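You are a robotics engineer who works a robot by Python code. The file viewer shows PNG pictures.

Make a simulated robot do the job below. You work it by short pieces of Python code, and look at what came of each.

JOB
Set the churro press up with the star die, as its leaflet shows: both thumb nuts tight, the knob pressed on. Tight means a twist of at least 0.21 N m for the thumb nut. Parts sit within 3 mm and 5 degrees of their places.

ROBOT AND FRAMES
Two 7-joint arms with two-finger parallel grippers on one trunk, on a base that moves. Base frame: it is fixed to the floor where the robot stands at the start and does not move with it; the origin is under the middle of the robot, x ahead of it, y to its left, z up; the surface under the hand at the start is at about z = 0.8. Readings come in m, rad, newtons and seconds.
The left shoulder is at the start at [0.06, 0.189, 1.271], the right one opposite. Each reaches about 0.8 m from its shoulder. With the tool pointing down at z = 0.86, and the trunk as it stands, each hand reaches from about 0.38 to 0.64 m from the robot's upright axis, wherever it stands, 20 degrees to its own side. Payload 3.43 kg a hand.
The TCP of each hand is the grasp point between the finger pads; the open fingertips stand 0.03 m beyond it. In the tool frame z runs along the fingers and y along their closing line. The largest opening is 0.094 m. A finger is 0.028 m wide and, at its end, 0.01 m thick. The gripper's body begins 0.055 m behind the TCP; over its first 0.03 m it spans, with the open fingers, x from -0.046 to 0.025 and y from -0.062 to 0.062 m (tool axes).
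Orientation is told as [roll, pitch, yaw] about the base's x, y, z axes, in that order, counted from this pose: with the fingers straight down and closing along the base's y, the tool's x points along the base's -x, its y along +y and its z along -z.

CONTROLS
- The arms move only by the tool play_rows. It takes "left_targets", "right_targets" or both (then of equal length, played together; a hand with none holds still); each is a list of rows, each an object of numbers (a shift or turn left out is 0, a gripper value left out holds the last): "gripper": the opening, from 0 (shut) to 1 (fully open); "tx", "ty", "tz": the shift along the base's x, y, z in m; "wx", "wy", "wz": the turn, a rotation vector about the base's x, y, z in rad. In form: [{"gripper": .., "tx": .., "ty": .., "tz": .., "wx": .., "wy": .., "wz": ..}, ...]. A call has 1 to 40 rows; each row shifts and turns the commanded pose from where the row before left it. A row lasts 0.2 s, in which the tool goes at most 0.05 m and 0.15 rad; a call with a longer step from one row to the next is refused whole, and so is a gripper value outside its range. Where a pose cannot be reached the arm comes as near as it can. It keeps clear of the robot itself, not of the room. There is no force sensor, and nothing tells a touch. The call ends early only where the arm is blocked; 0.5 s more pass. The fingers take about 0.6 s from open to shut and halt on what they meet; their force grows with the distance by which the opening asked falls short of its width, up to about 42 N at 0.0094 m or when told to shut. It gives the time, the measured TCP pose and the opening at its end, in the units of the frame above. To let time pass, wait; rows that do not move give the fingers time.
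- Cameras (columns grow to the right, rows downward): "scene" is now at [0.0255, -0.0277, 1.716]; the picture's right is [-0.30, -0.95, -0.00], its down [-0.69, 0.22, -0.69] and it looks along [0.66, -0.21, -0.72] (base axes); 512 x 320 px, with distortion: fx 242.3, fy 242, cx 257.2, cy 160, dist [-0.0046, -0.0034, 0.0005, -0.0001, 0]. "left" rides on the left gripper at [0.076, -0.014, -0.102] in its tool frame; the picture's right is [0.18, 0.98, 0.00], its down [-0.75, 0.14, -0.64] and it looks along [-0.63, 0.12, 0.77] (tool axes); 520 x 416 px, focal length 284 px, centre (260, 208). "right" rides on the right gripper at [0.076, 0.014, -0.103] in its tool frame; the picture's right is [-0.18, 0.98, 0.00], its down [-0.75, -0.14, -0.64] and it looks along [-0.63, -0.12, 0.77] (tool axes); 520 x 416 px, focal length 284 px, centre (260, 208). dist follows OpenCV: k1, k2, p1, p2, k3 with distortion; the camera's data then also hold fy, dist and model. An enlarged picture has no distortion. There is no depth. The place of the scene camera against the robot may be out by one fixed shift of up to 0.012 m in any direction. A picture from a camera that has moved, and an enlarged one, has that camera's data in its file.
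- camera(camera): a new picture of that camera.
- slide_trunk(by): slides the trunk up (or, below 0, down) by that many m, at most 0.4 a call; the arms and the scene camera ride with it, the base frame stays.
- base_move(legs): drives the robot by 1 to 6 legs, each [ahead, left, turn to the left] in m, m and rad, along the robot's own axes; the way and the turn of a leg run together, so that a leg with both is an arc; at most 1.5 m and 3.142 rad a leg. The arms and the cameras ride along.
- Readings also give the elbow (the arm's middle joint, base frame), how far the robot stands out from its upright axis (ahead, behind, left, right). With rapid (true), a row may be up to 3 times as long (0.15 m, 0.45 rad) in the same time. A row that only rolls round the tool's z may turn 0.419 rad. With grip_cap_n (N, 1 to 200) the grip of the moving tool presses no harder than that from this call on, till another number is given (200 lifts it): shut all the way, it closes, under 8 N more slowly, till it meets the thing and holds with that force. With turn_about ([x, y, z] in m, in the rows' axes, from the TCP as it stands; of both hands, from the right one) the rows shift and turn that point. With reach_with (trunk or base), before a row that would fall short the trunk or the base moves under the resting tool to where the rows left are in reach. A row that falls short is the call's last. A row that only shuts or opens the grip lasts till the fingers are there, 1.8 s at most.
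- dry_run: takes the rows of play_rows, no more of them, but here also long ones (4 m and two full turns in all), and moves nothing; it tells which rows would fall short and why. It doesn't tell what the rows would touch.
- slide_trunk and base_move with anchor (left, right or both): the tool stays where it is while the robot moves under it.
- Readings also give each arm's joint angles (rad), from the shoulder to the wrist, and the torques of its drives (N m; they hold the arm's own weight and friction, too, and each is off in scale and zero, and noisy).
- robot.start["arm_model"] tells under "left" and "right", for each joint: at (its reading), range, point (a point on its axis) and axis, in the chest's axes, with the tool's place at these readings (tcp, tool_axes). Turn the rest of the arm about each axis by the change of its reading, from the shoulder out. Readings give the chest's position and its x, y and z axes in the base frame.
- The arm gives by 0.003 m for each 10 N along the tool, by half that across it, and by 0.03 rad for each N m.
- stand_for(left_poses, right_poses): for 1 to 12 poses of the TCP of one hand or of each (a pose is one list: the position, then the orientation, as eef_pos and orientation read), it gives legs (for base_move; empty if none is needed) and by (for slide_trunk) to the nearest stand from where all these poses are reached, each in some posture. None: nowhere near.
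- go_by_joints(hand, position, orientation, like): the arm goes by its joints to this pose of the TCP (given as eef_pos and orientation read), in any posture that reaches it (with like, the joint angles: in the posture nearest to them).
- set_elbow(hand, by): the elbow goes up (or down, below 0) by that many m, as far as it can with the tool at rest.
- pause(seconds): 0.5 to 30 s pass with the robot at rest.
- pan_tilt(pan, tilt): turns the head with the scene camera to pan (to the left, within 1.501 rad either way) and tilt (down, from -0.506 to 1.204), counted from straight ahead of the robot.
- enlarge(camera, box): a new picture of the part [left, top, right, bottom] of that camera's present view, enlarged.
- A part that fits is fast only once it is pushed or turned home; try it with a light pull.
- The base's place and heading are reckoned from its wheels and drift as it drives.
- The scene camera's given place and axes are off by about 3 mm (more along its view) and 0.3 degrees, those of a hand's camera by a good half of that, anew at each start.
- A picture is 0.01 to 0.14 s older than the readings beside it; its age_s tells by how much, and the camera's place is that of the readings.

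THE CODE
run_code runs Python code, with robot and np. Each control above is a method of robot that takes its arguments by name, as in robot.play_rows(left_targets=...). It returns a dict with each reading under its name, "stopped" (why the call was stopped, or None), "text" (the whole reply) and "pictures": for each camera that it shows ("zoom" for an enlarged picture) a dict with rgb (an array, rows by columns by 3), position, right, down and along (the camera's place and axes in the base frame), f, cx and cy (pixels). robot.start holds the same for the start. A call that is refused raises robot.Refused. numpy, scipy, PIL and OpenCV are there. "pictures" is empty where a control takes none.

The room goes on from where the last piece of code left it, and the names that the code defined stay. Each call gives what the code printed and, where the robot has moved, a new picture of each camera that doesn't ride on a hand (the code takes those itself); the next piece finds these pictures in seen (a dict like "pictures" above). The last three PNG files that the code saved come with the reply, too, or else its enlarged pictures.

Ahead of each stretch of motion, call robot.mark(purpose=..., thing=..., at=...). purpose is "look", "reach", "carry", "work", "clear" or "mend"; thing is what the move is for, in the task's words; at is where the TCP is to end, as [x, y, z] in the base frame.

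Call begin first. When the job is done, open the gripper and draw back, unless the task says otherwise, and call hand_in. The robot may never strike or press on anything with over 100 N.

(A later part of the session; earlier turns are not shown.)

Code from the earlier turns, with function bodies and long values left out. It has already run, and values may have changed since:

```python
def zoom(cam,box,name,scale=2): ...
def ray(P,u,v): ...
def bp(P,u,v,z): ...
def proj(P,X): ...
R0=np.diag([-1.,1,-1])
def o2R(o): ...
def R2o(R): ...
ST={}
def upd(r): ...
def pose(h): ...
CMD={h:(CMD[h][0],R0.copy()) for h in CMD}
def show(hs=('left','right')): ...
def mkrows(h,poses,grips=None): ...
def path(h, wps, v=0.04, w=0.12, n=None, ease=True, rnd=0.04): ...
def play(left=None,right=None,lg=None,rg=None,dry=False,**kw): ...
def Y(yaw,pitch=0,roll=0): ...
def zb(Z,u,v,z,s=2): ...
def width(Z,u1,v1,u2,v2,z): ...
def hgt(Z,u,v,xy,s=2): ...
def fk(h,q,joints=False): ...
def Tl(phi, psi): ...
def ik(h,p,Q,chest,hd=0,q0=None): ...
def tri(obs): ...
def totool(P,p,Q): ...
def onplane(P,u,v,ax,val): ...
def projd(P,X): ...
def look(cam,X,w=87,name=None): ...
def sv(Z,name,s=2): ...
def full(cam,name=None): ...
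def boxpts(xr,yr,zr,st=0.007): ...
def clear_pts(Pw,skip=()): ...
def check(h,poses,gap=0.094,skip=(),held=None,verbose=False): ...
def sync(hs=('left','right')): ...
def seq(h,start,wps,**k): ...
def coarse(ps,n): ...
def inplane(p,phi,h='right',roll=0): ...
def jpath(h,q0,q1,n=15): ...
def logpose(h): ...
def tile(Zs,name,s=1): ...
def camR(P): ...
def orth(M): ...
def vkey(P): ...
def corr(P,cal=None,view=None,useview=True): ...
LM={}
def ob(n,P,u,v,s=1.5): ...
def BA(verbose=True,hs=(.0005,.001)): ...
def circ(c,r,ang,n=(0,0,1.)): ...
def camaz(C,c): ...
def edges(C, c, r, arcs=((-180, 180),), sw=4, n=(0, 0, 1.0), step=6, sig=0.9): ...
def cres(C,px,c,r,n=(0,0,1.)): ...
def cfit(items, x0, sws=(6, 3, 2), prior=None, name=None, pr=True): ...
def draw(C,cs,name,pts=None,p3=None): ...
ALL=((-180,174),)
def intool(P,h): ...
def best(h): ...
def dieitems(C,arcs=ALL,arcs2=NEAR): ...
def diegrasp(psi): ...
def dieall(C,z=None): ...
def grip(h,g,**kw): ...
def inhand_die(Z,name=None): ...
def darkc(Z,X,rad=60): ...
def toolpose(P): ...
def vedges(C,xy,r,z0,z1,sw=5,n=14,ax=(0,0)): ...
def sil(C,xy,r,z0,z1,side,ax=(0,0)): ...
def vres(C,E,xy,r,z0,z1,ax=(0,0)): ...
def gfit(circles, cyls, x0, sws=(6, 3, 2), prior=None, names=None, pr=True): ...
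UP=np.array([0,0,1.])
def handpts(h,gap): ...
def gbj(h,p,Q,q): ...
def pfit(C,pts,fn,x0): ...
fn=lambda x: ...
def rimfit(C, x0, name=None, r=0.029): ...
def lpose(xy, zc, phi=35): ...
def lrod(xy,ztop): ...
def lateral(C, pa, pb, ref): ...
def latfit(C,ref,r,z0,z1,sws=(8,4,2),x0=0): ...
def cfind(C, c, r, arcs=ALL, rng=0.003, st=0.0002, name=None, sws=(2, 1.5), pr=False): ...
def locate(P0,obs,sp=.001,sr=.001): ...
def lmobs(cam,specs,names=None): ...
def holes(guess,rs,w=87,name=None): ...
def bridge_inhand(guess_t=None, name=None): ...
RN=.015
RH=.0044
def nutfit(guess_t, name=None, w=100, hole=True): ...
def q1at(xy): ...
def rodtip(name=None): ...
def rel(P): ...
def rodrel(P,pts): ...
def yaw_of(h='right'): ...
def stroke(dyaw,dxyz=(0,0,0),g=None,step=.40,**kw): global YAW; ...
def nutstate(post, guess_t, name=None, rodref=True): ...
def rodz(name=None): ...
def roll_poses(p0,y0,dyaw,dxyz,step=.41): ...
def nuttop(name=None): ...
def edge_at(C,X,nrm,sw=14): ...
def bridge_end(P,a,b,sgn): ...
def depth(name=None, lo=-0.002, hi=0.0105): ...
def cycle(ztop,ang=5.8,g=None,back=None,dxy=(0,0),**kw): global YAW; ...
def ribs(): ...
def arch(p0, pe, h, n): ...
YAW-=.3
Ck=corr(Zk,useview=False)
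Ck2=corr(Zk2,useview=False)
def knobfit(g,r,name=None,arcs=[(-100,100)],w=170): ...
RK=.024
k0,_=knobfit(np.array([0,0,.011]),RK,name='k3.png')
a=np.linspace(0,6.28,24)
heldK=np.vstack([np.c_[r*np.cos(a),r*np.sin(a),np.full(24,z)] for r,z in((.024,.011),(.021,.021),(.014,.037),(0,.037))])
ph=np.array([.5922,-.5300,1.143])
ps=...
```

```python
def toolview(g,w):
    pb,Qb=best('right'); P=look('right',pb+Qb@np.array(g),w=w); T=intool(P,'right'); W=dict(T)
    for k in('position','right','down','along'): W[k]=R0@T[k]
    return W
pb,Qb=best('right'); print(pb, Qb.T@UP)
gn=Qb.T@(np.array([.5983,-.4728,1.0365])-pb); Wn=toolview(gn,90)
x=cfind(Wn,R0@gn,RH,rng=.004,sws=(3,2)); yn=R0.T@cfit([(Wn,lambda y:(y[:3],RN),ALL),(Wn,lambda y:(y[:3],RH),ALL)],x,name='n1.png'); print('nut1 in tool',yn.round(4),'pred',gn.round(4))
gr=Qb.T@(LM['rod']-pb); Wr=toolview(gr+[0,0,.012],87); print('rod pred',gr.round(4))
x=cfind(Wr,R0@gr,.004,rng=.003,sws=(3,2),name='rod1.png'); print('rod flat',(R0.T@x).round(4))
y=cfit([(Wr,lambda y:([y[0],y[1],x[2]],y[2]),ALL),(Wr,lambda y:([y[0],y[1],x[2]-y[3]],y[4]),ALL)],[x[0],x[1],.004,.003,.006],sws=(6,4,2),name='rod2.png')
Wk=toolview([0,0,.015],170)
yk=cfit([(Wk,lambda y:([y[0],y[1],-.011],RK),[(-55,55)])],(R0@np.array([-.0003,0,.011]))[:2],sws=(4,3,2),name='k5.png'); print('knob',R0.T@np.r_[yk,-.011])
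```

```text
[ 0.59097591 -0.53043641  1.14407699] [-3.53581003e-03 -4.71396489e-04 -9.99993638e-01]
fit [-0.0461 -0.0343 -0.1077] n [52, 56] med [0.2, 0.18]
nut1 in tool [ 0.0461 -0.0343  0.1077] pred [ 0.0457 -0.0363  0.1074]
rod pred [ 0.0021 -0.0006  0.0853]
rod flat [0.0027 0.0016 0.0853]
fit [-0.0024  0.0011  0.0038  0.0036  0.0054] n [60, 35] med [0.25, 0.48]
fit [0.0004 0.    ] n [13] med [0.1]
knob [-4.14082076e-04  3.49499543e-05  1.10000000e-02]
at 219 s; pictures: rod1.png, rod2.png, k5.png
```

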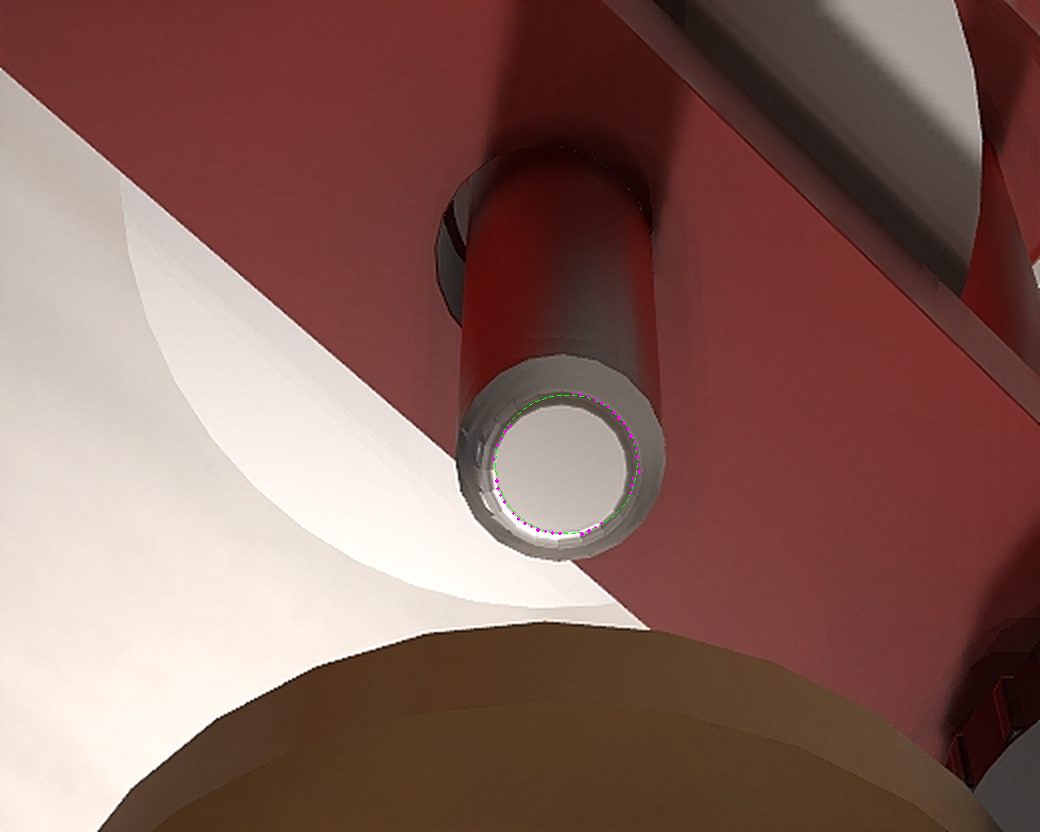

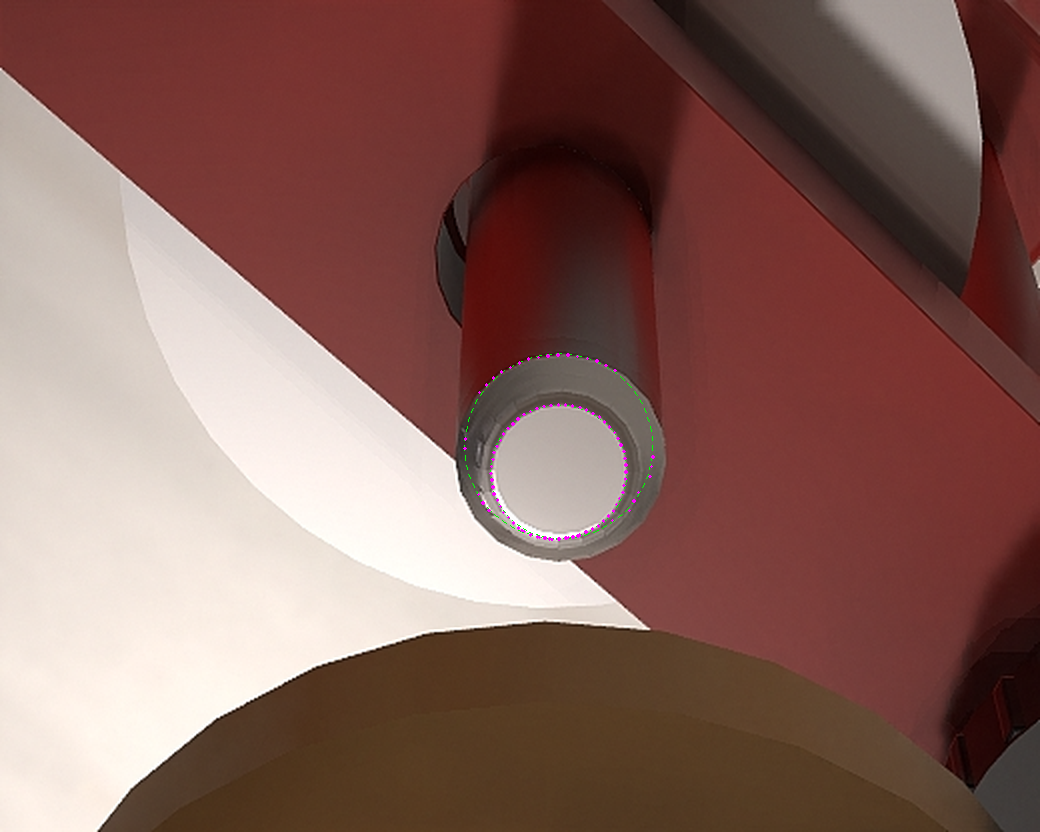

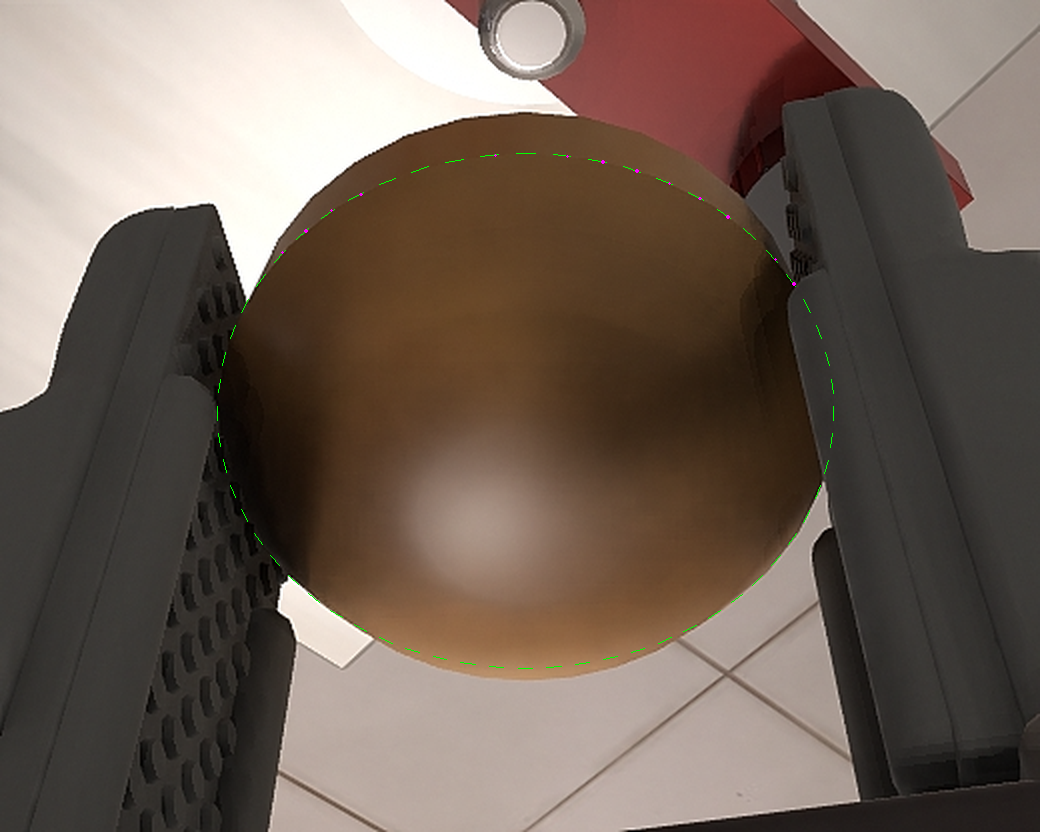

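```python
rod_t=np.array([.0024,.0011,.0853]); kb=np.array([-.0004,0,.037]); REL=Qb@(rod_t-yn)
dw=Qb@(rod_t-kb); print(dw)
p1=CMD['right'][0]+dw+UP*.004
play(right=path('right',[(p1+UP*.02,None),(p1,None)],v=.016)); show(['right'])
def knobstate(name=None):
    pb,Qb=best('right'); gn=Qb.T@(np.array([.5993,-.4745,1.0365])-pb); Wn=toolview(gn,110)
    x=cfind(Wn,R0@gn,RH,rng=.004,sws=(3,2)); yn=R0.T@cfit([(Wn,lambda y:(y[:3],RN),ALL),(Wn,lambda y:(y[:3],RH),ALL)],x,name=name,pr=False)
    rt=yn+Qb.T@REL
    Wk=toolview([0,0,.015],170)
    print('pb',pb.round(4),'rod tip in tool mm',(rt*1000).round(1),'up',(Qb.T@UP).round(4)); return rt,Wk,Qb
rt,Wk1,Qb=knobstate('n2.png'); draw(Wk1,[(R0@np.array([-.0004,0,.011]),RK)],'k6.png'); P=full('right','r13.png')
```

```text
[ 0.00263933  0.00105217 -0.04831011]
right [ 0.5948 -0.5283  1.0994] [-0.004 -0.004 -2.376] gap 0.0454 q [0.74, 0.255, 0.576, 1.717, -0.005, 0.595, 1.639] tq [-0.28, -11.12, -8.95, -4.37, -0.06, 0.01, -0.02]
t 220.1 base [0.2711, -0.0945, 0.0] trunk [-0.848, 0.142] stopped None
pb [ 0.5923 -0.5278  1.0989] rod tip in tool mm [-1.5 -0.3 40.6] up [-0.0032 -0.0032 -1.    ]
at 220 s; pictures: scene, n2.png, k6.png, r13.png
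```

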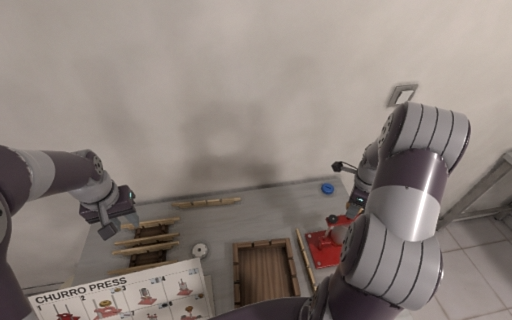

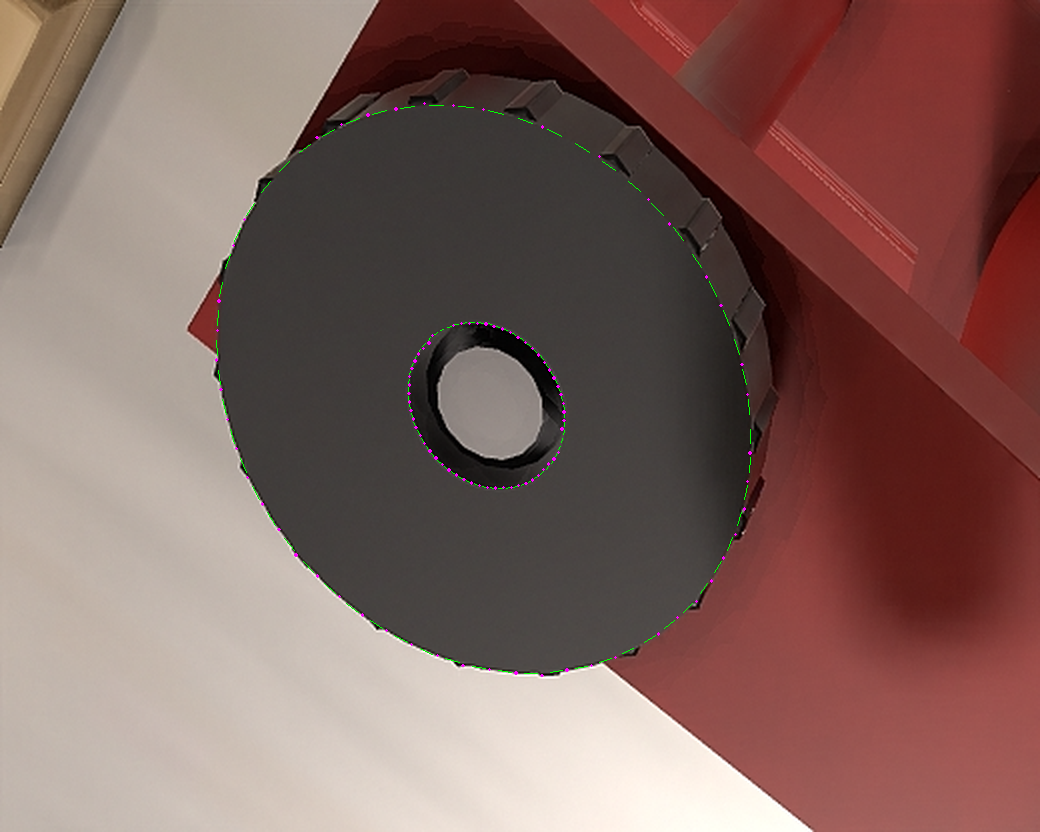

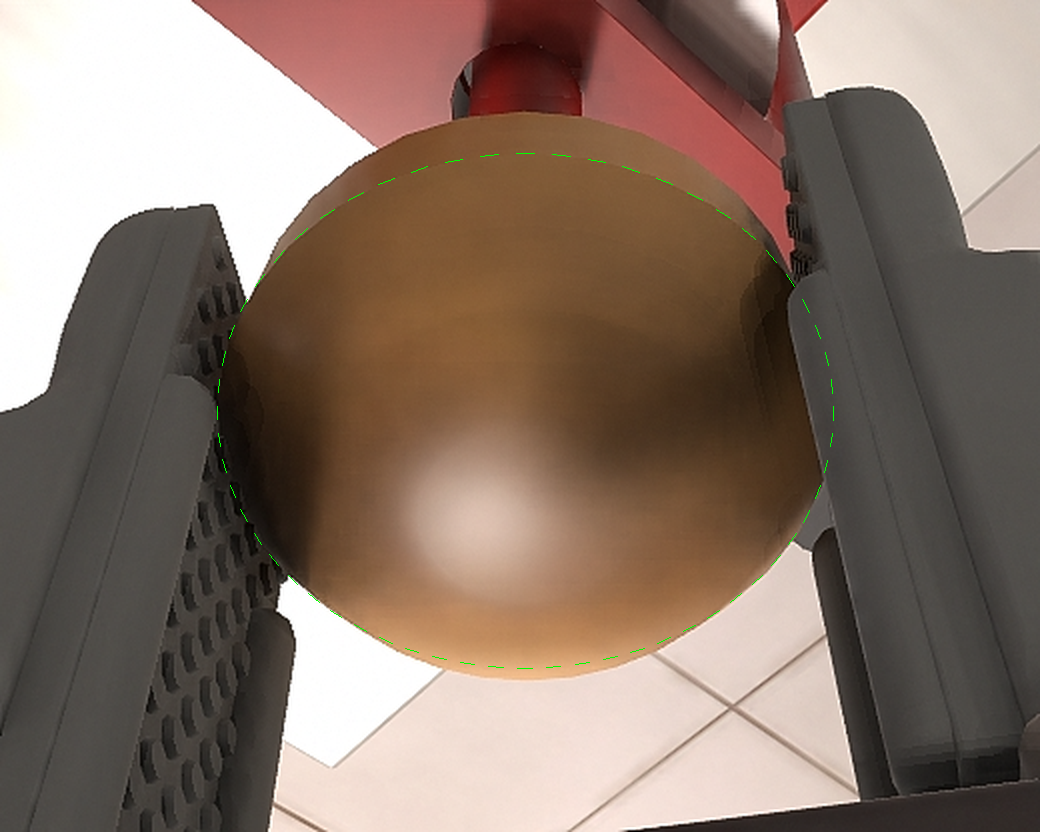

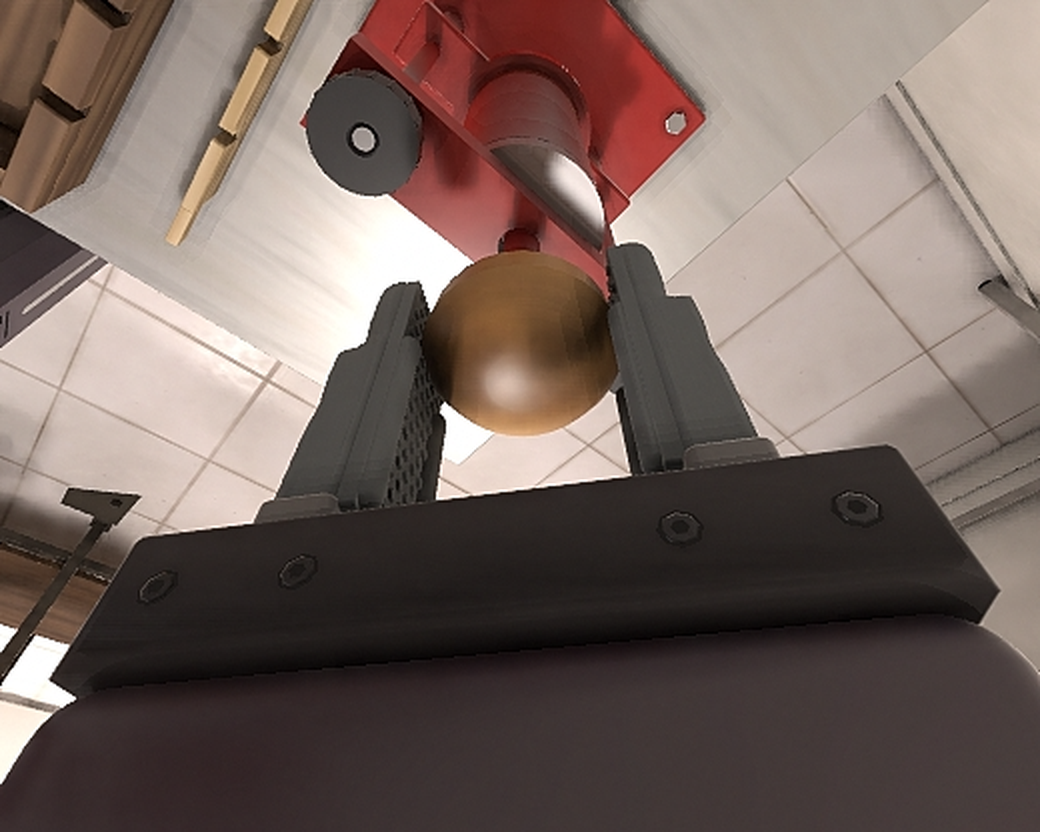

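```python
tq0=np.array(ST['right_joint torques'])
def fz():
    t=np.array(ST['right_joint torques'])-tq0; 
    q=np.array(ST['right_joint angles']); p=np.array(ST['right_eef_pos']); sh=np.array(ST['chest position'])+[.0592,-.188,0]
    L=np.linalg.norm((p-sh)[:2]); l3=L-.159*np.sin(q[1]+0.0); l4=l3-.16*np.sin(q[1]+q[2]+.2)
    print('Fz est',(t[1]/L).round(1),(t[2]/l3).round(1),(t[3]/l4).round(1),'dz mm',round((p[2]-CMD['right'][0][2])*1000,1))
p2=CMD['right'][0]+Qb@np.array([-.0007,-.0002,0])
robot.mark(purpose='work',thing='knob',at=(p2-UP*.022).tolist())
play(right=[(p2-UP*s,Y(YAW)) for s in(.002,.005,.008,.011,.014)]); show(['right']); fz()
rt,Wk1,Qb=knobstate(); draw(Wk1,[(R0@np.array([-.0004,0,.011]),RK)],'k7.png'); P=full('right','r14.png')
```

```text
!! right err [0.0007 0.003  0.0027] None
right [ 0.5949 -0.5263  1.0874] [-0.004 -0.004 -2.376] gap 0.0454 q [0.744, 0.279, 0.592, 1.71, -0.007, 0.562, 1.635] tq [-0.11, -11.67, -9.29, -4.28, 0.01, -0.07, -0.03]
t 221.4 base [0.2711, -0.0945, 0.0] trunk [-0.848, 0.142] stopped None
Fz est -1.5 -1.1 0.5 dz mm 2.7
pb [ 0.5923 -0.5286  1.086 ] rod tip in tool mm [-0.7 -0.4 27.4] up [-0.0033 -0.0024 -1.    ]
at 221 s; pictures: scene, k7.png, r14.png
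```

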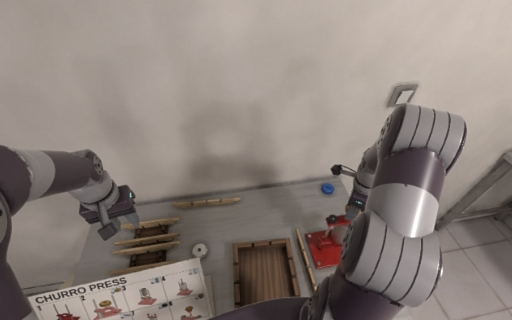

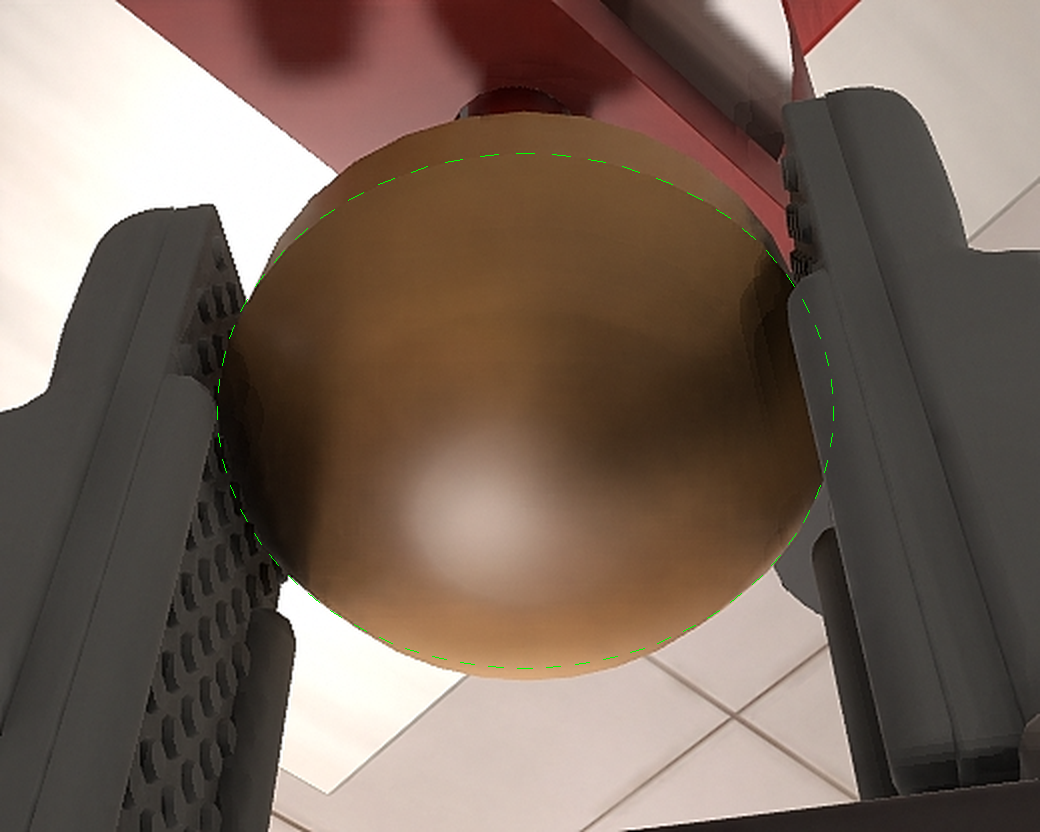

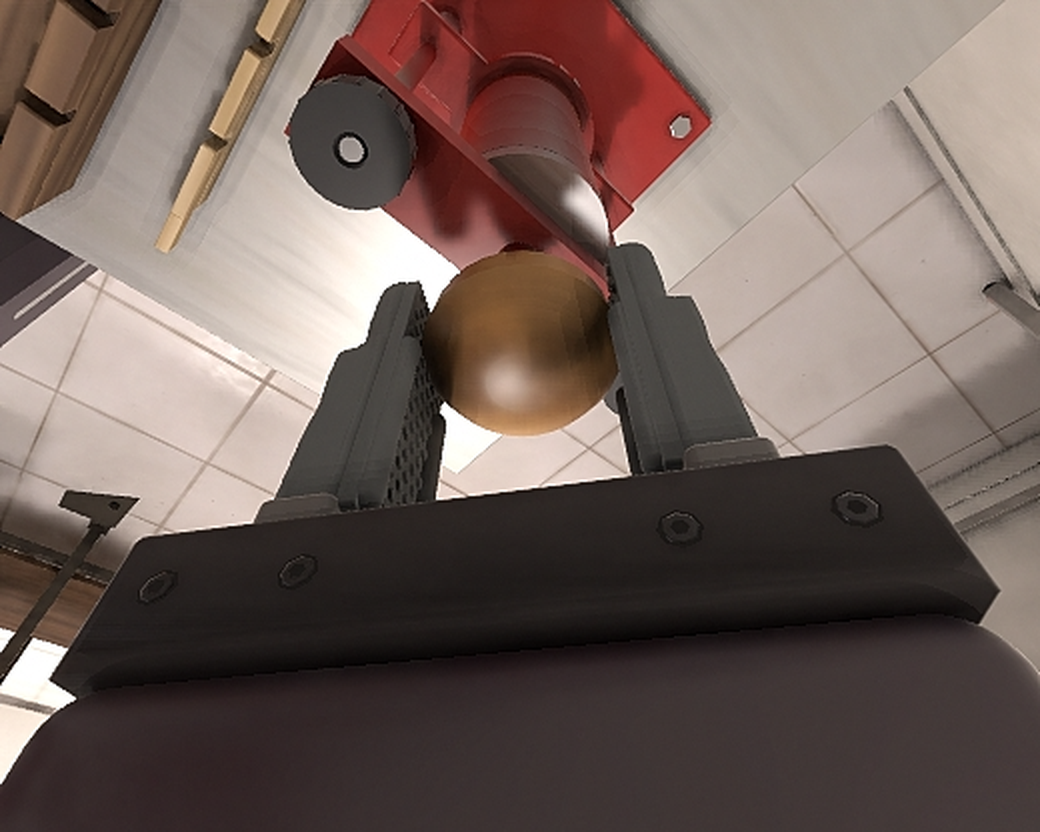

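```python
p3=CMD['right'][0].copy()
play(right=[(p3-UP*s,Y(YAW)) for s in(.002,.005,.008,.010)]); show(['right']); fz()
rt,Wk1,Qb=knobstate(); draw(Wk1,[(R0@np.array([-.0004,0,.011]),RK)],'k8.png'); P=full('right','r15.png')
```

```text
!! right err [-0.0001  0.001   0.009 ] None
right [ 0.5941 -0.5283  1.0837] [ 0.    -0.004 -2.376] gap 0.0454 q [0.745, 0.291, 0.595, 1.702, -0.007, 0.555, 1.634] tq [-0.15, -4.24, -4.21, -1.79, -0.11, -0.41, 0.01]
t 222.4 base [0.2711, -0.0945, 0.0] trunk [-0.848, 0.142] stopped None
Fz est 19.0 14.9 14.7 dz mm 9.0
pb [ 0.5925 -0.5289  1.0835] rod tip in tool mm [-0.2  0.  24.9] up [-3.5e-03 -9.0e-04 -1.0e+00]
at 222 s; pictures: scene, k8.png, r15.png
```

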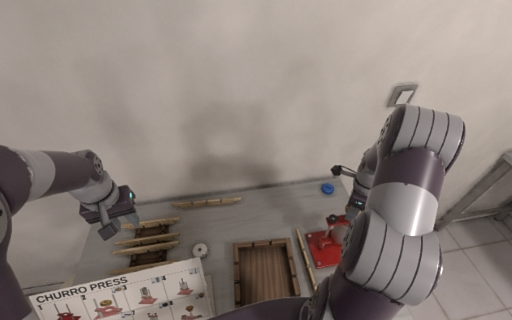

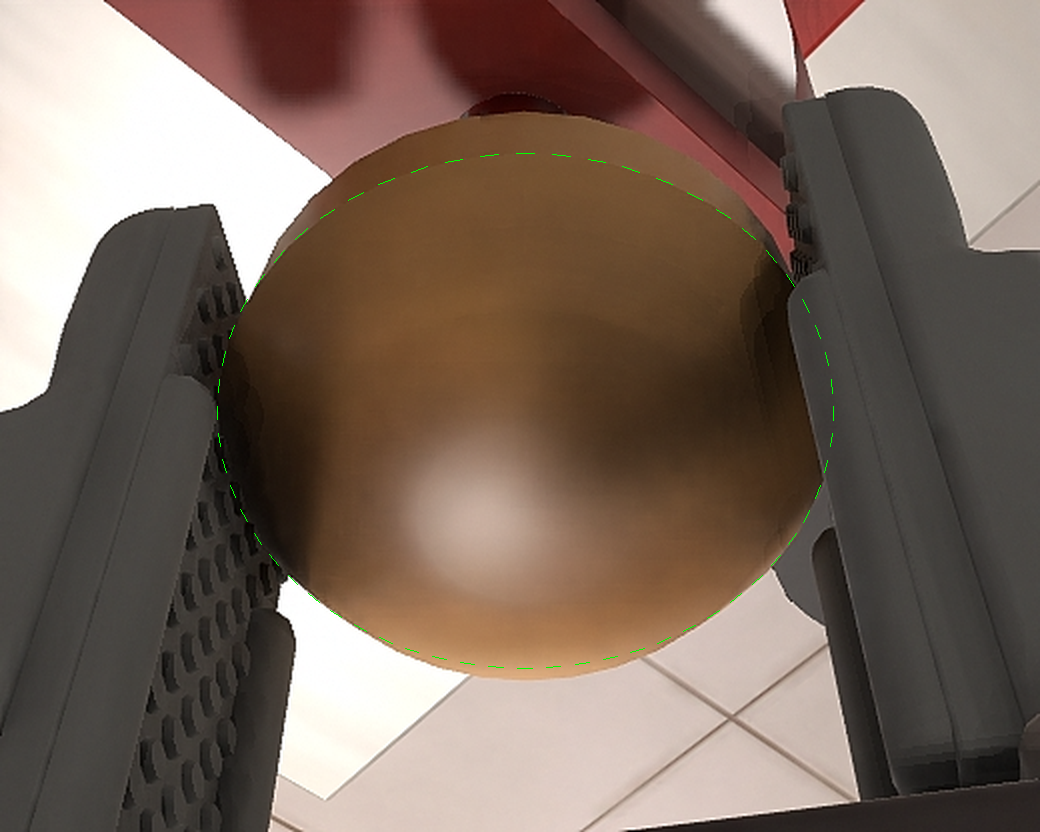

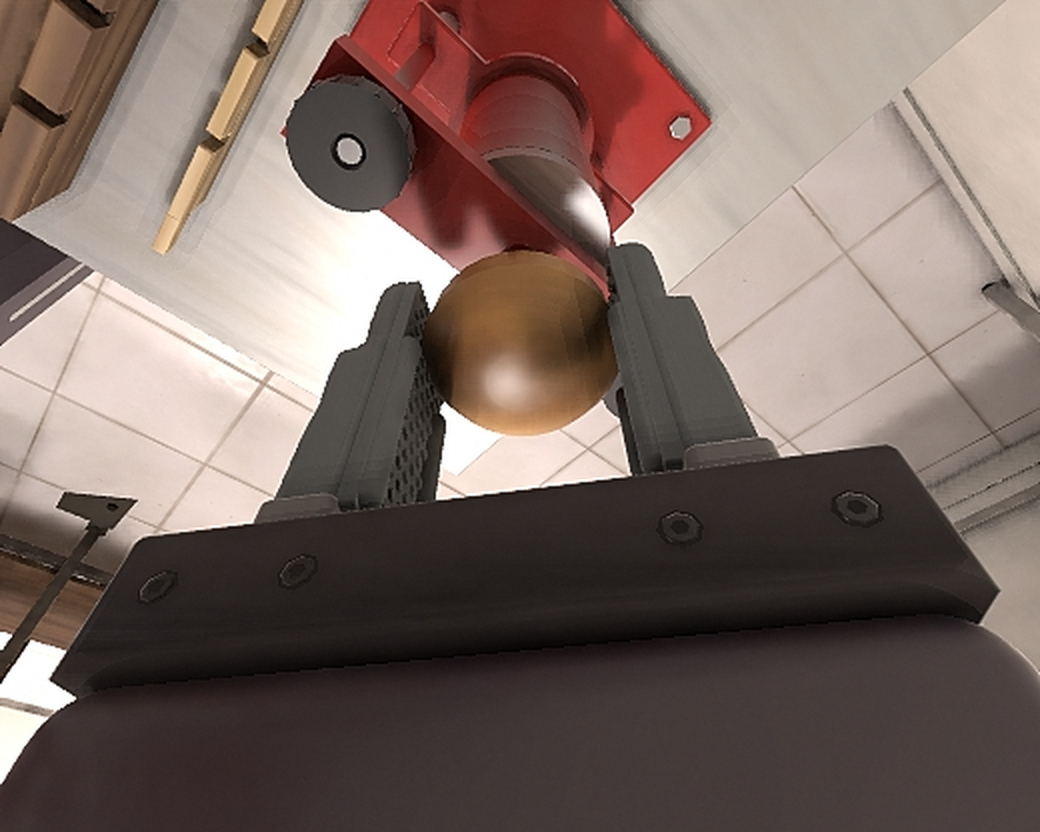

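```python
p4=CMD['right'][0].copy()
play(right=[(p4-UP*s,Y(YAW)) for s in(.002,.004,.006)]); show(['right']); fz()
rt,Wk1,Qb=knobstate(); draw(Wk1,[(R0@np.array([-.0004,0,.011]),RK)],'k9.png')
```

```text
!! right err [-0.0001  0.0012  0.0148] None
right [ 0.5941 -0.5281  1.0835] [ 0.005 -0.003 -2.374] gap 0.0454 q [0.744, 0.295, 0.597, 1.7, -0.009, 0.548, 1.637] tq [-0.4, -0.47, 0.01, 1.14, 0.0, -0.52, 0.04]
t 223.2 base [0.2711, -0.0945, 0.0] trunk [-0.848, 0.142] stopped None
Fz est 29.2 28.2 31.3 dz mm 14.8
pb [ 0.5937 -0.5287  1.0825] rod tip in tool mm [-0.5 -0.  24.6] up [-0.0033  0.007  -1.    ]
at 223 s; pictures: scene, k9.png
```

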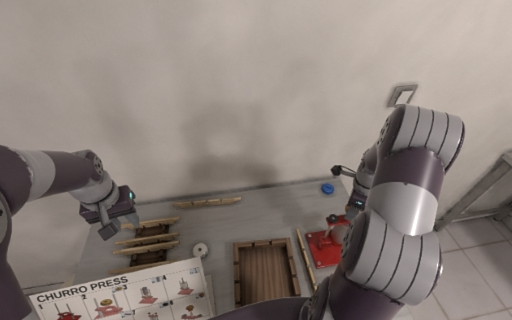

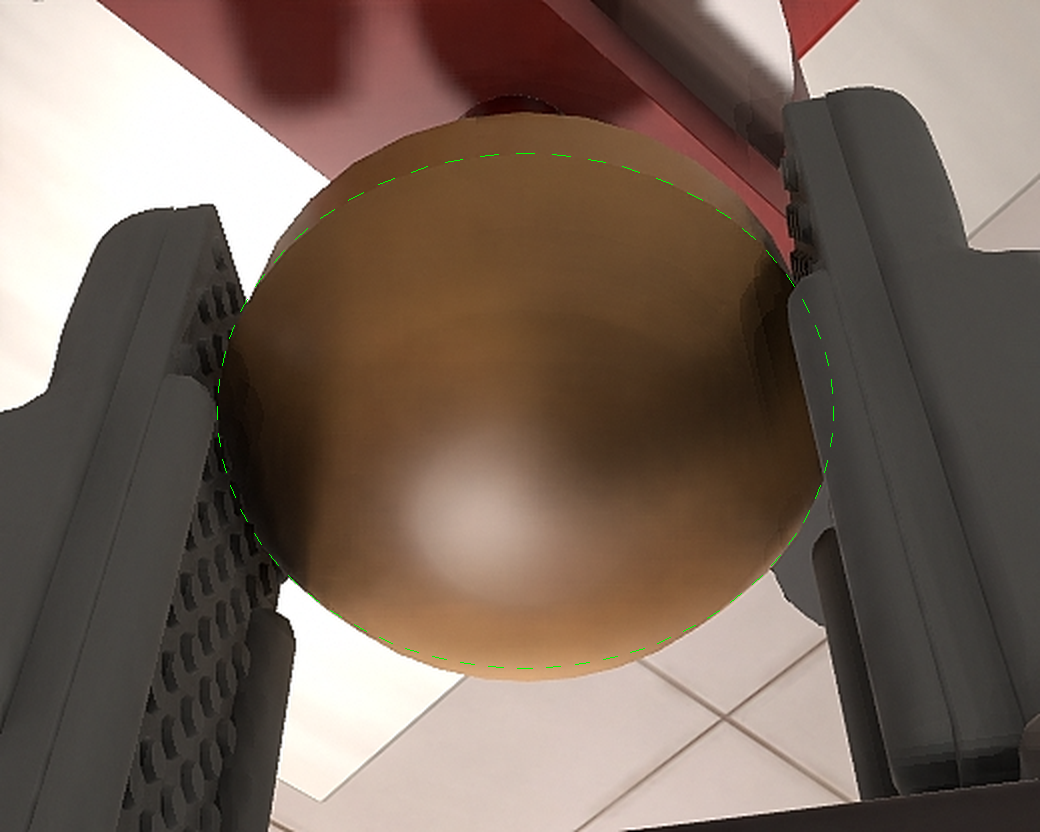

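```python
import os,glob
Zs=look('scene',[.5916,-.5287,1.05],w=50,name='ks.png')
print(sorted(glob.glob('*.png'),key=os.path.getmtime)[:80])
```

```text
['z.png', 'l.png', 'r.png', '_t.png', 'c.png', 'b.png', 'a.png', 'r_now.png', 's_now.png', 'd_now.png', 'd1.png', 'r1.png', 'd2.png', 'd3.png', 'r3.png', 'd4.png', 'r4.png', 'd5.png', 'r5.png', 'd6.png', 'r6.png', 'd7.png', 'r7.png', 'd8.png', 'r8.png', 'd9.png', 'r9.png', 'k_s.png', 'k_r.png', 'r10.png', 'kfit.png', 'k2.png', 'r11.png', '_a.png', 'kfit2.png', 'k3.png', 'r12.png', 'k4.png', 'n1.png', 'rod1.png', 'rod2.png', 'k5.png', 'n2.png', 'k6.png', 'r13.png', 'k7.png', 'r14.png', 'k8.png', 'r15.png', 'k9.png', 'ks.png']
at 223 s; pictures: ks.png
```

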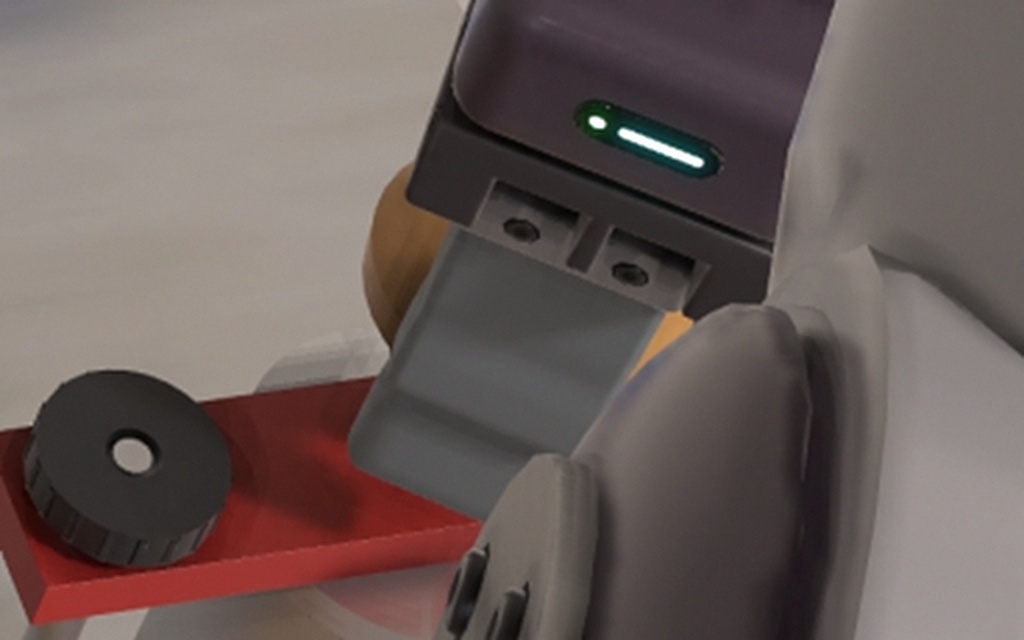

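```python
p5=CMD['right'][0].copy(); print(p5)
robot.mark(purpose='work',thing='knob',at=(p5+UP*.02).tolist())
play(right=[(p5+UP*s,Y(YAW)) for s in(.004,.010,.015,.018,.020)]); show(['right']); fz()
rt,Wk1,Qb=knobstate(); draw(Wk1,[(R0@np.array([-.0004,0,.011]),RK)],'k10.png')
```

```text
[ 0.59419619 -0.52928895  1.06869274]
right [ 0.5938 -0.5286  1.0902] [-2.000e-03 -4.000e-03 -2.373e+00] gap 0.0454 q [0.744, 0.271, 0.59, 1.714, -0.007, 0.567, 1.635] tq [0.41, -11.45, -9.93, -5.0, -0.02, 0.16, -0.05]
t 224.7 base [0.2712, -0.0945, 0.0] trunk [-0.848, 0.142] stopped None
Fz est -0.9 -3.1 -3.5 dz mm 1.5
pb [ 0.5932 -0.528   1.0904] rod tip in tool mm [-0.3 -0.  30.4] up [-3.7e-03 -6.0e-04 -1.0e+00]
at 225 s; pictures: scene, k10.png
```

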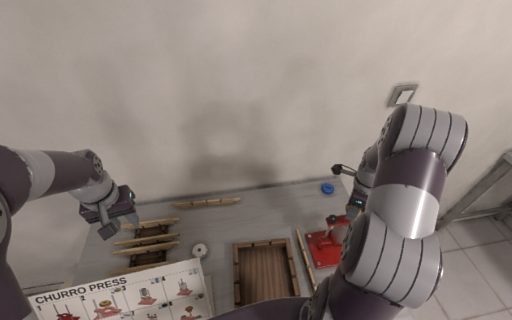

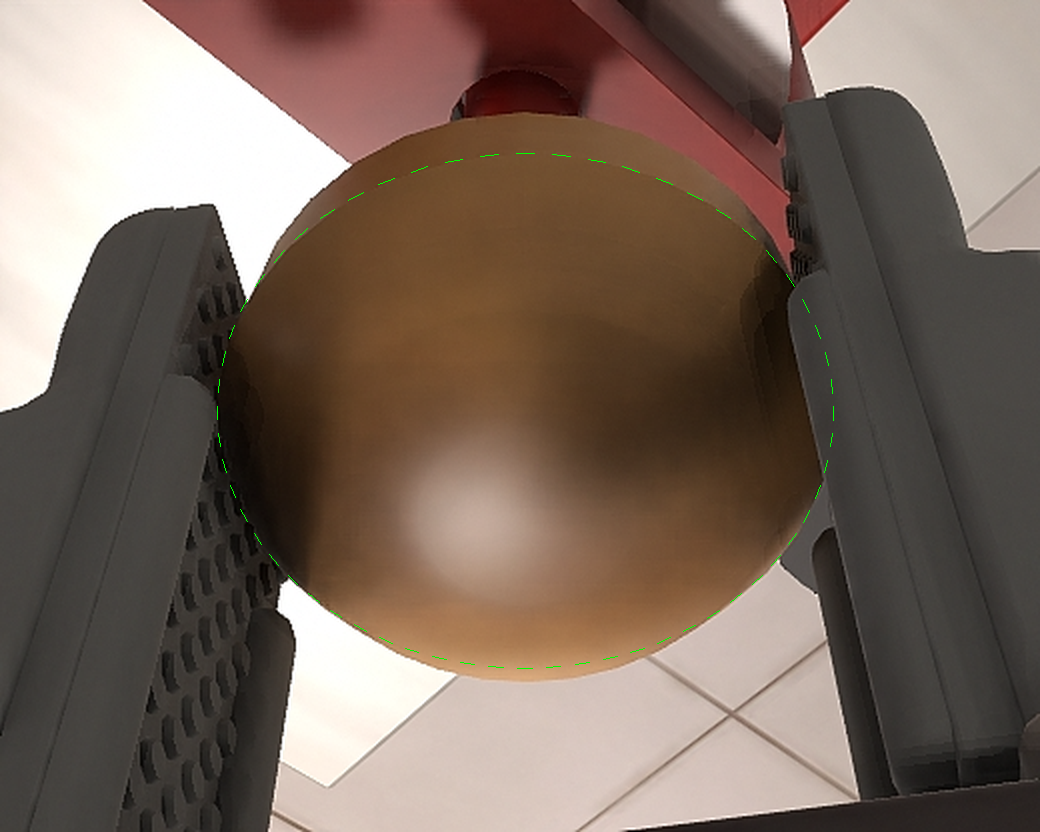

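```python
p6=CMD['right'][0].copy()
robot.mark(purpose='work',thing='knob',at=(p6+UP*.031).tolist())
play(right=[(p6+UP*s,Y(YAW)) for s in(.005,.015,.025,.031)]); show(['right']); fz()
rt,Wk1,Qb=knobstate()
Wr=toolview([0,0,.075],87); draw(Wr,[(R0@rt,.0038),(R0@(rt+[0,0,.003]),.006)],'rod3.png'); P=full('right','r16.png'); Zs=look('scene',[.5916,-.5287,1.06],w=50,name='ks.png')
```

```text
right [ 0.5932 -0.5281  1.1199] [ 0.    -0.004 -2.375] gap 0.0454 q [0.744, 0.213, 0.55, 1.731, -0.005, 0.648, 1.634] tq [-0.31, -11.71, -8.99, -4.45, -0.13, 0.12, -0.01]
t 226.5 base [0.2711, -0.0945, 0.0] trunk [-0.848, 0.142] stopped None
Fz est -1.6 -0.1 -0.4 dz mm 0.2
pb [ 0.5936 -0.5295  1.1205] rod tip in tool mm [-0.   0.2 61.3] up [-1.8e-03 -4.0e-04 -1.0e+00]
at 227 s; pictures: scene, rod3.png, r16.png, ks.png
```

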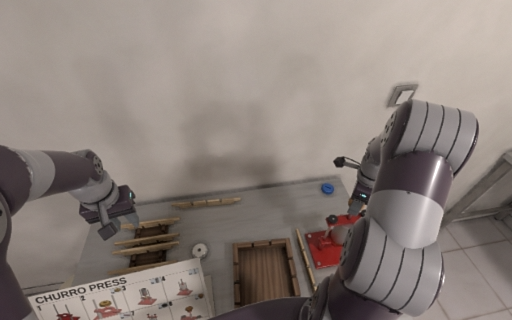

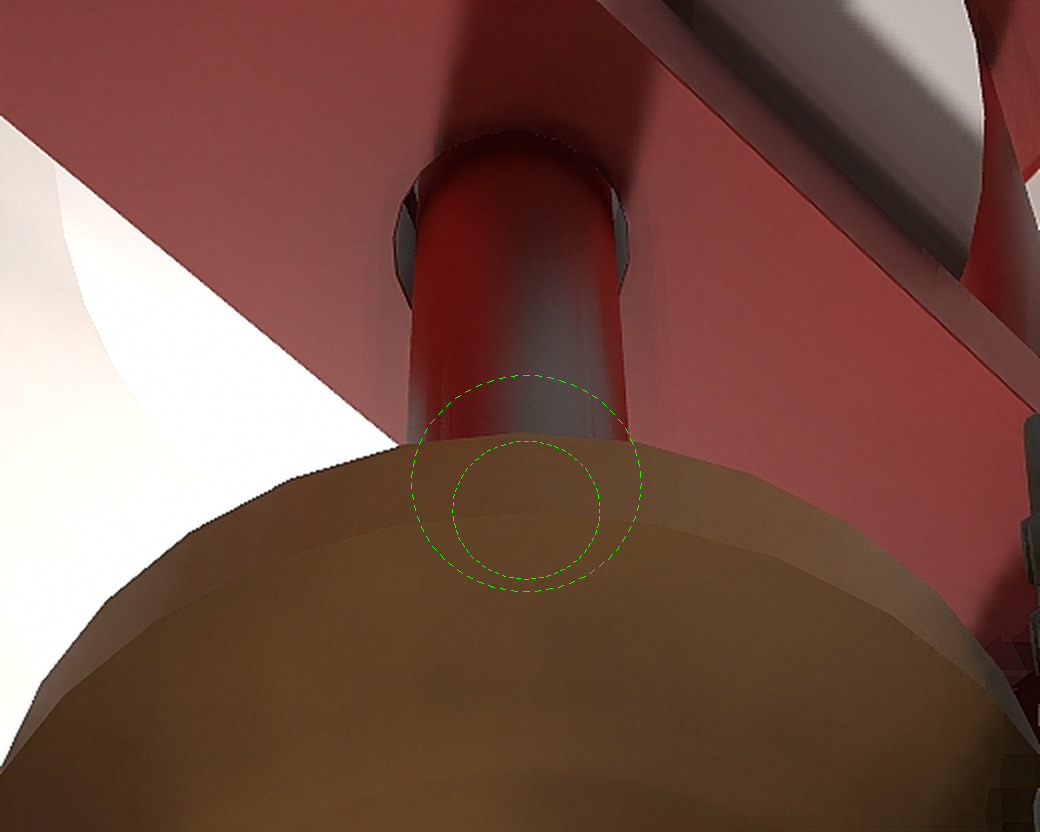

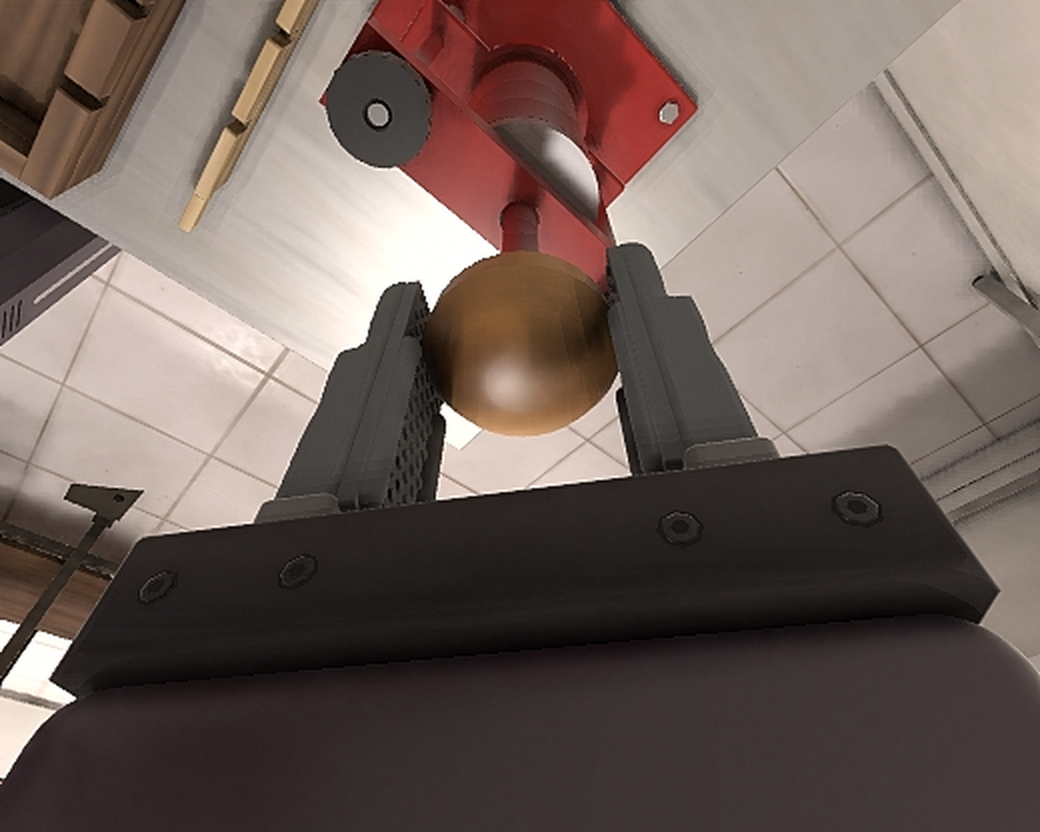

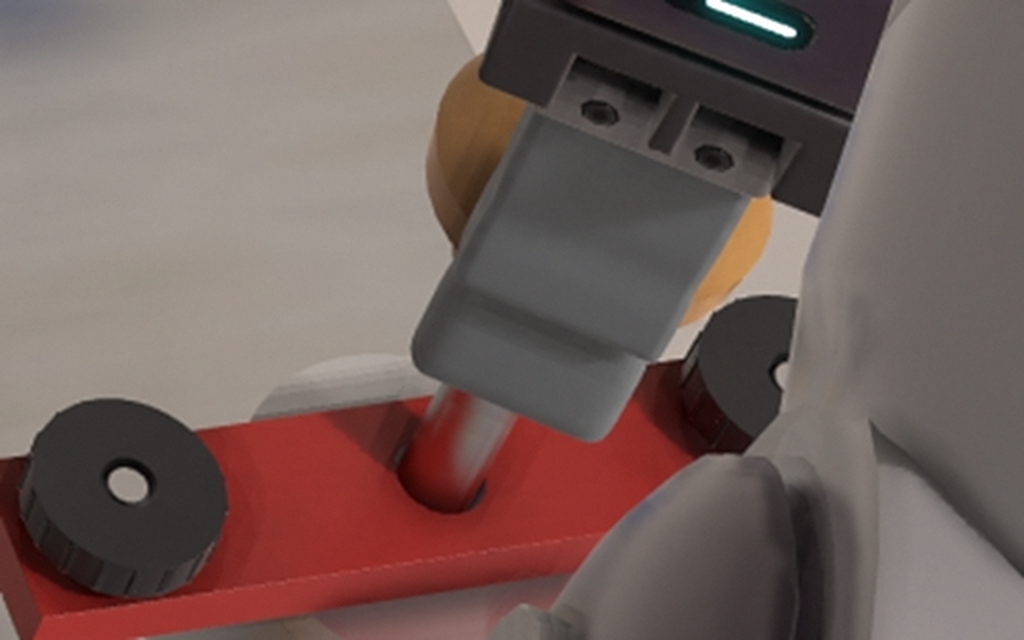

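```python
p7=CMD['right'][0].copy()
robot.mark(purpose='carry',thing='plunger with knob',at=(p7-UP*.0366).tolist())
play(right=[(p7-UP*s,Y(YAW)) for s in(.005,.015,.025,.032,.037,.0405)]); show(['right']); fz()
rt,Wk1,Qb=knobstate(); draw(Wk1,[(R0@np.array([-.0004,0,.011]),RK)],'k11.png')
```

```text
!! right err [-0.0007  0.0016  0.0042] None
right [ 0.5935 -0.5277  1.0834] [ 2.000e-03 -4.000e-03 -2.375e+00] gap 0.0454 q [0.744, 0.284, 0.597, 1.71, -0.007, 0.548, 1.635] tq [-0.57, -8.79, -6.81, -2.84, -0.06, -0.08, 0.02]
t 228.0 base [0.2711, -0.0945, 0.0] trunk [-0.848, 0.142] stopped None
Fz est 6.4 6.7 8.7 dz mm 4.2
pb [ 0.5941 -0.5286  1.0826] rod tip in tool mm [-0.5  0.5 24.7] up [-0.0024  0.0028 -1.    ]
at 228 s; pictures: scene, k11.png
```

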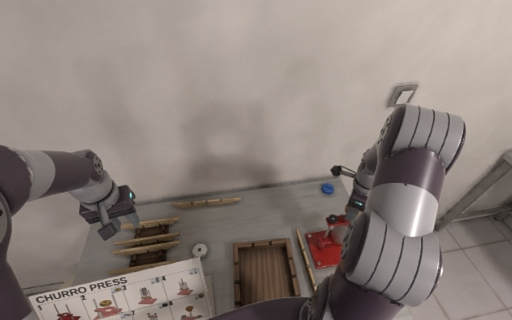

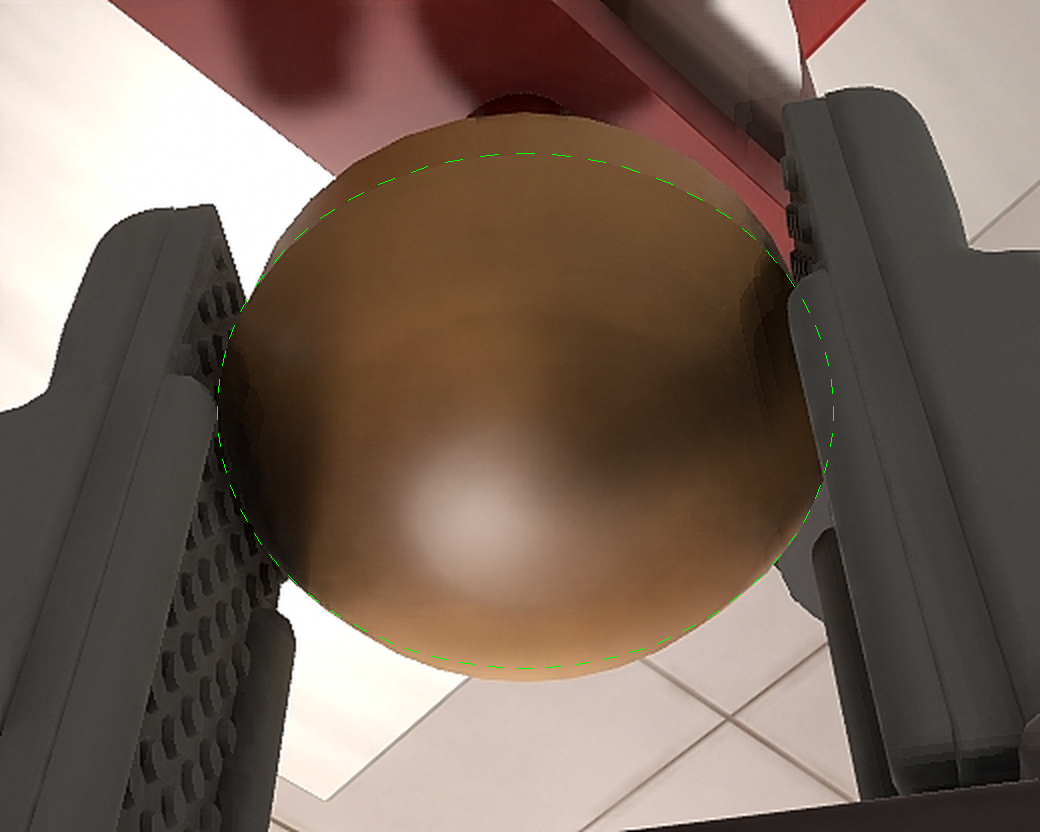

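```python
p8=CMD['right'][0].copy(); pe=p8+[.025,0,.135]
robot.mark(purpose='clear',thing='knob',at=pe.tolist())
ps=[(p8+[0,0,.003],Y(YAW)),(p8+[0,0,.005],Y(YAW))]
ps+=seq('right',ps[-1],[(p8+[0,0,.06],None),(pe,None)],v=.035)
play(right=ps,rg=[.8]+[None]*(len(ps)-1)); show(['right'])
P=full('right','r17.png'); Zs=look('scene',[.5916,-.5287,.96],w=110,name='ks.png'); Zr=look('right',[.5916,-.5287,1.03],w=230,name='kr.png')
```

```text
right [ 0.6188 -0.5274  1.216 ] [-0.003  0.003 -2.375] gap 0.0754 q [0.702, 0.154, 0.393, 1.641, 0.003, 0.955, 1.669] tq [-0.02, -10.18, -8.95, -5.44, 0.02, 0.01, -0.05]
t 230.0 base [0.2711, -0.0945, 0.0] trunk [-0.848, 0.142] stopped None
at 230 s; pictures: scene, r17.png, ks.png, kr.png
```

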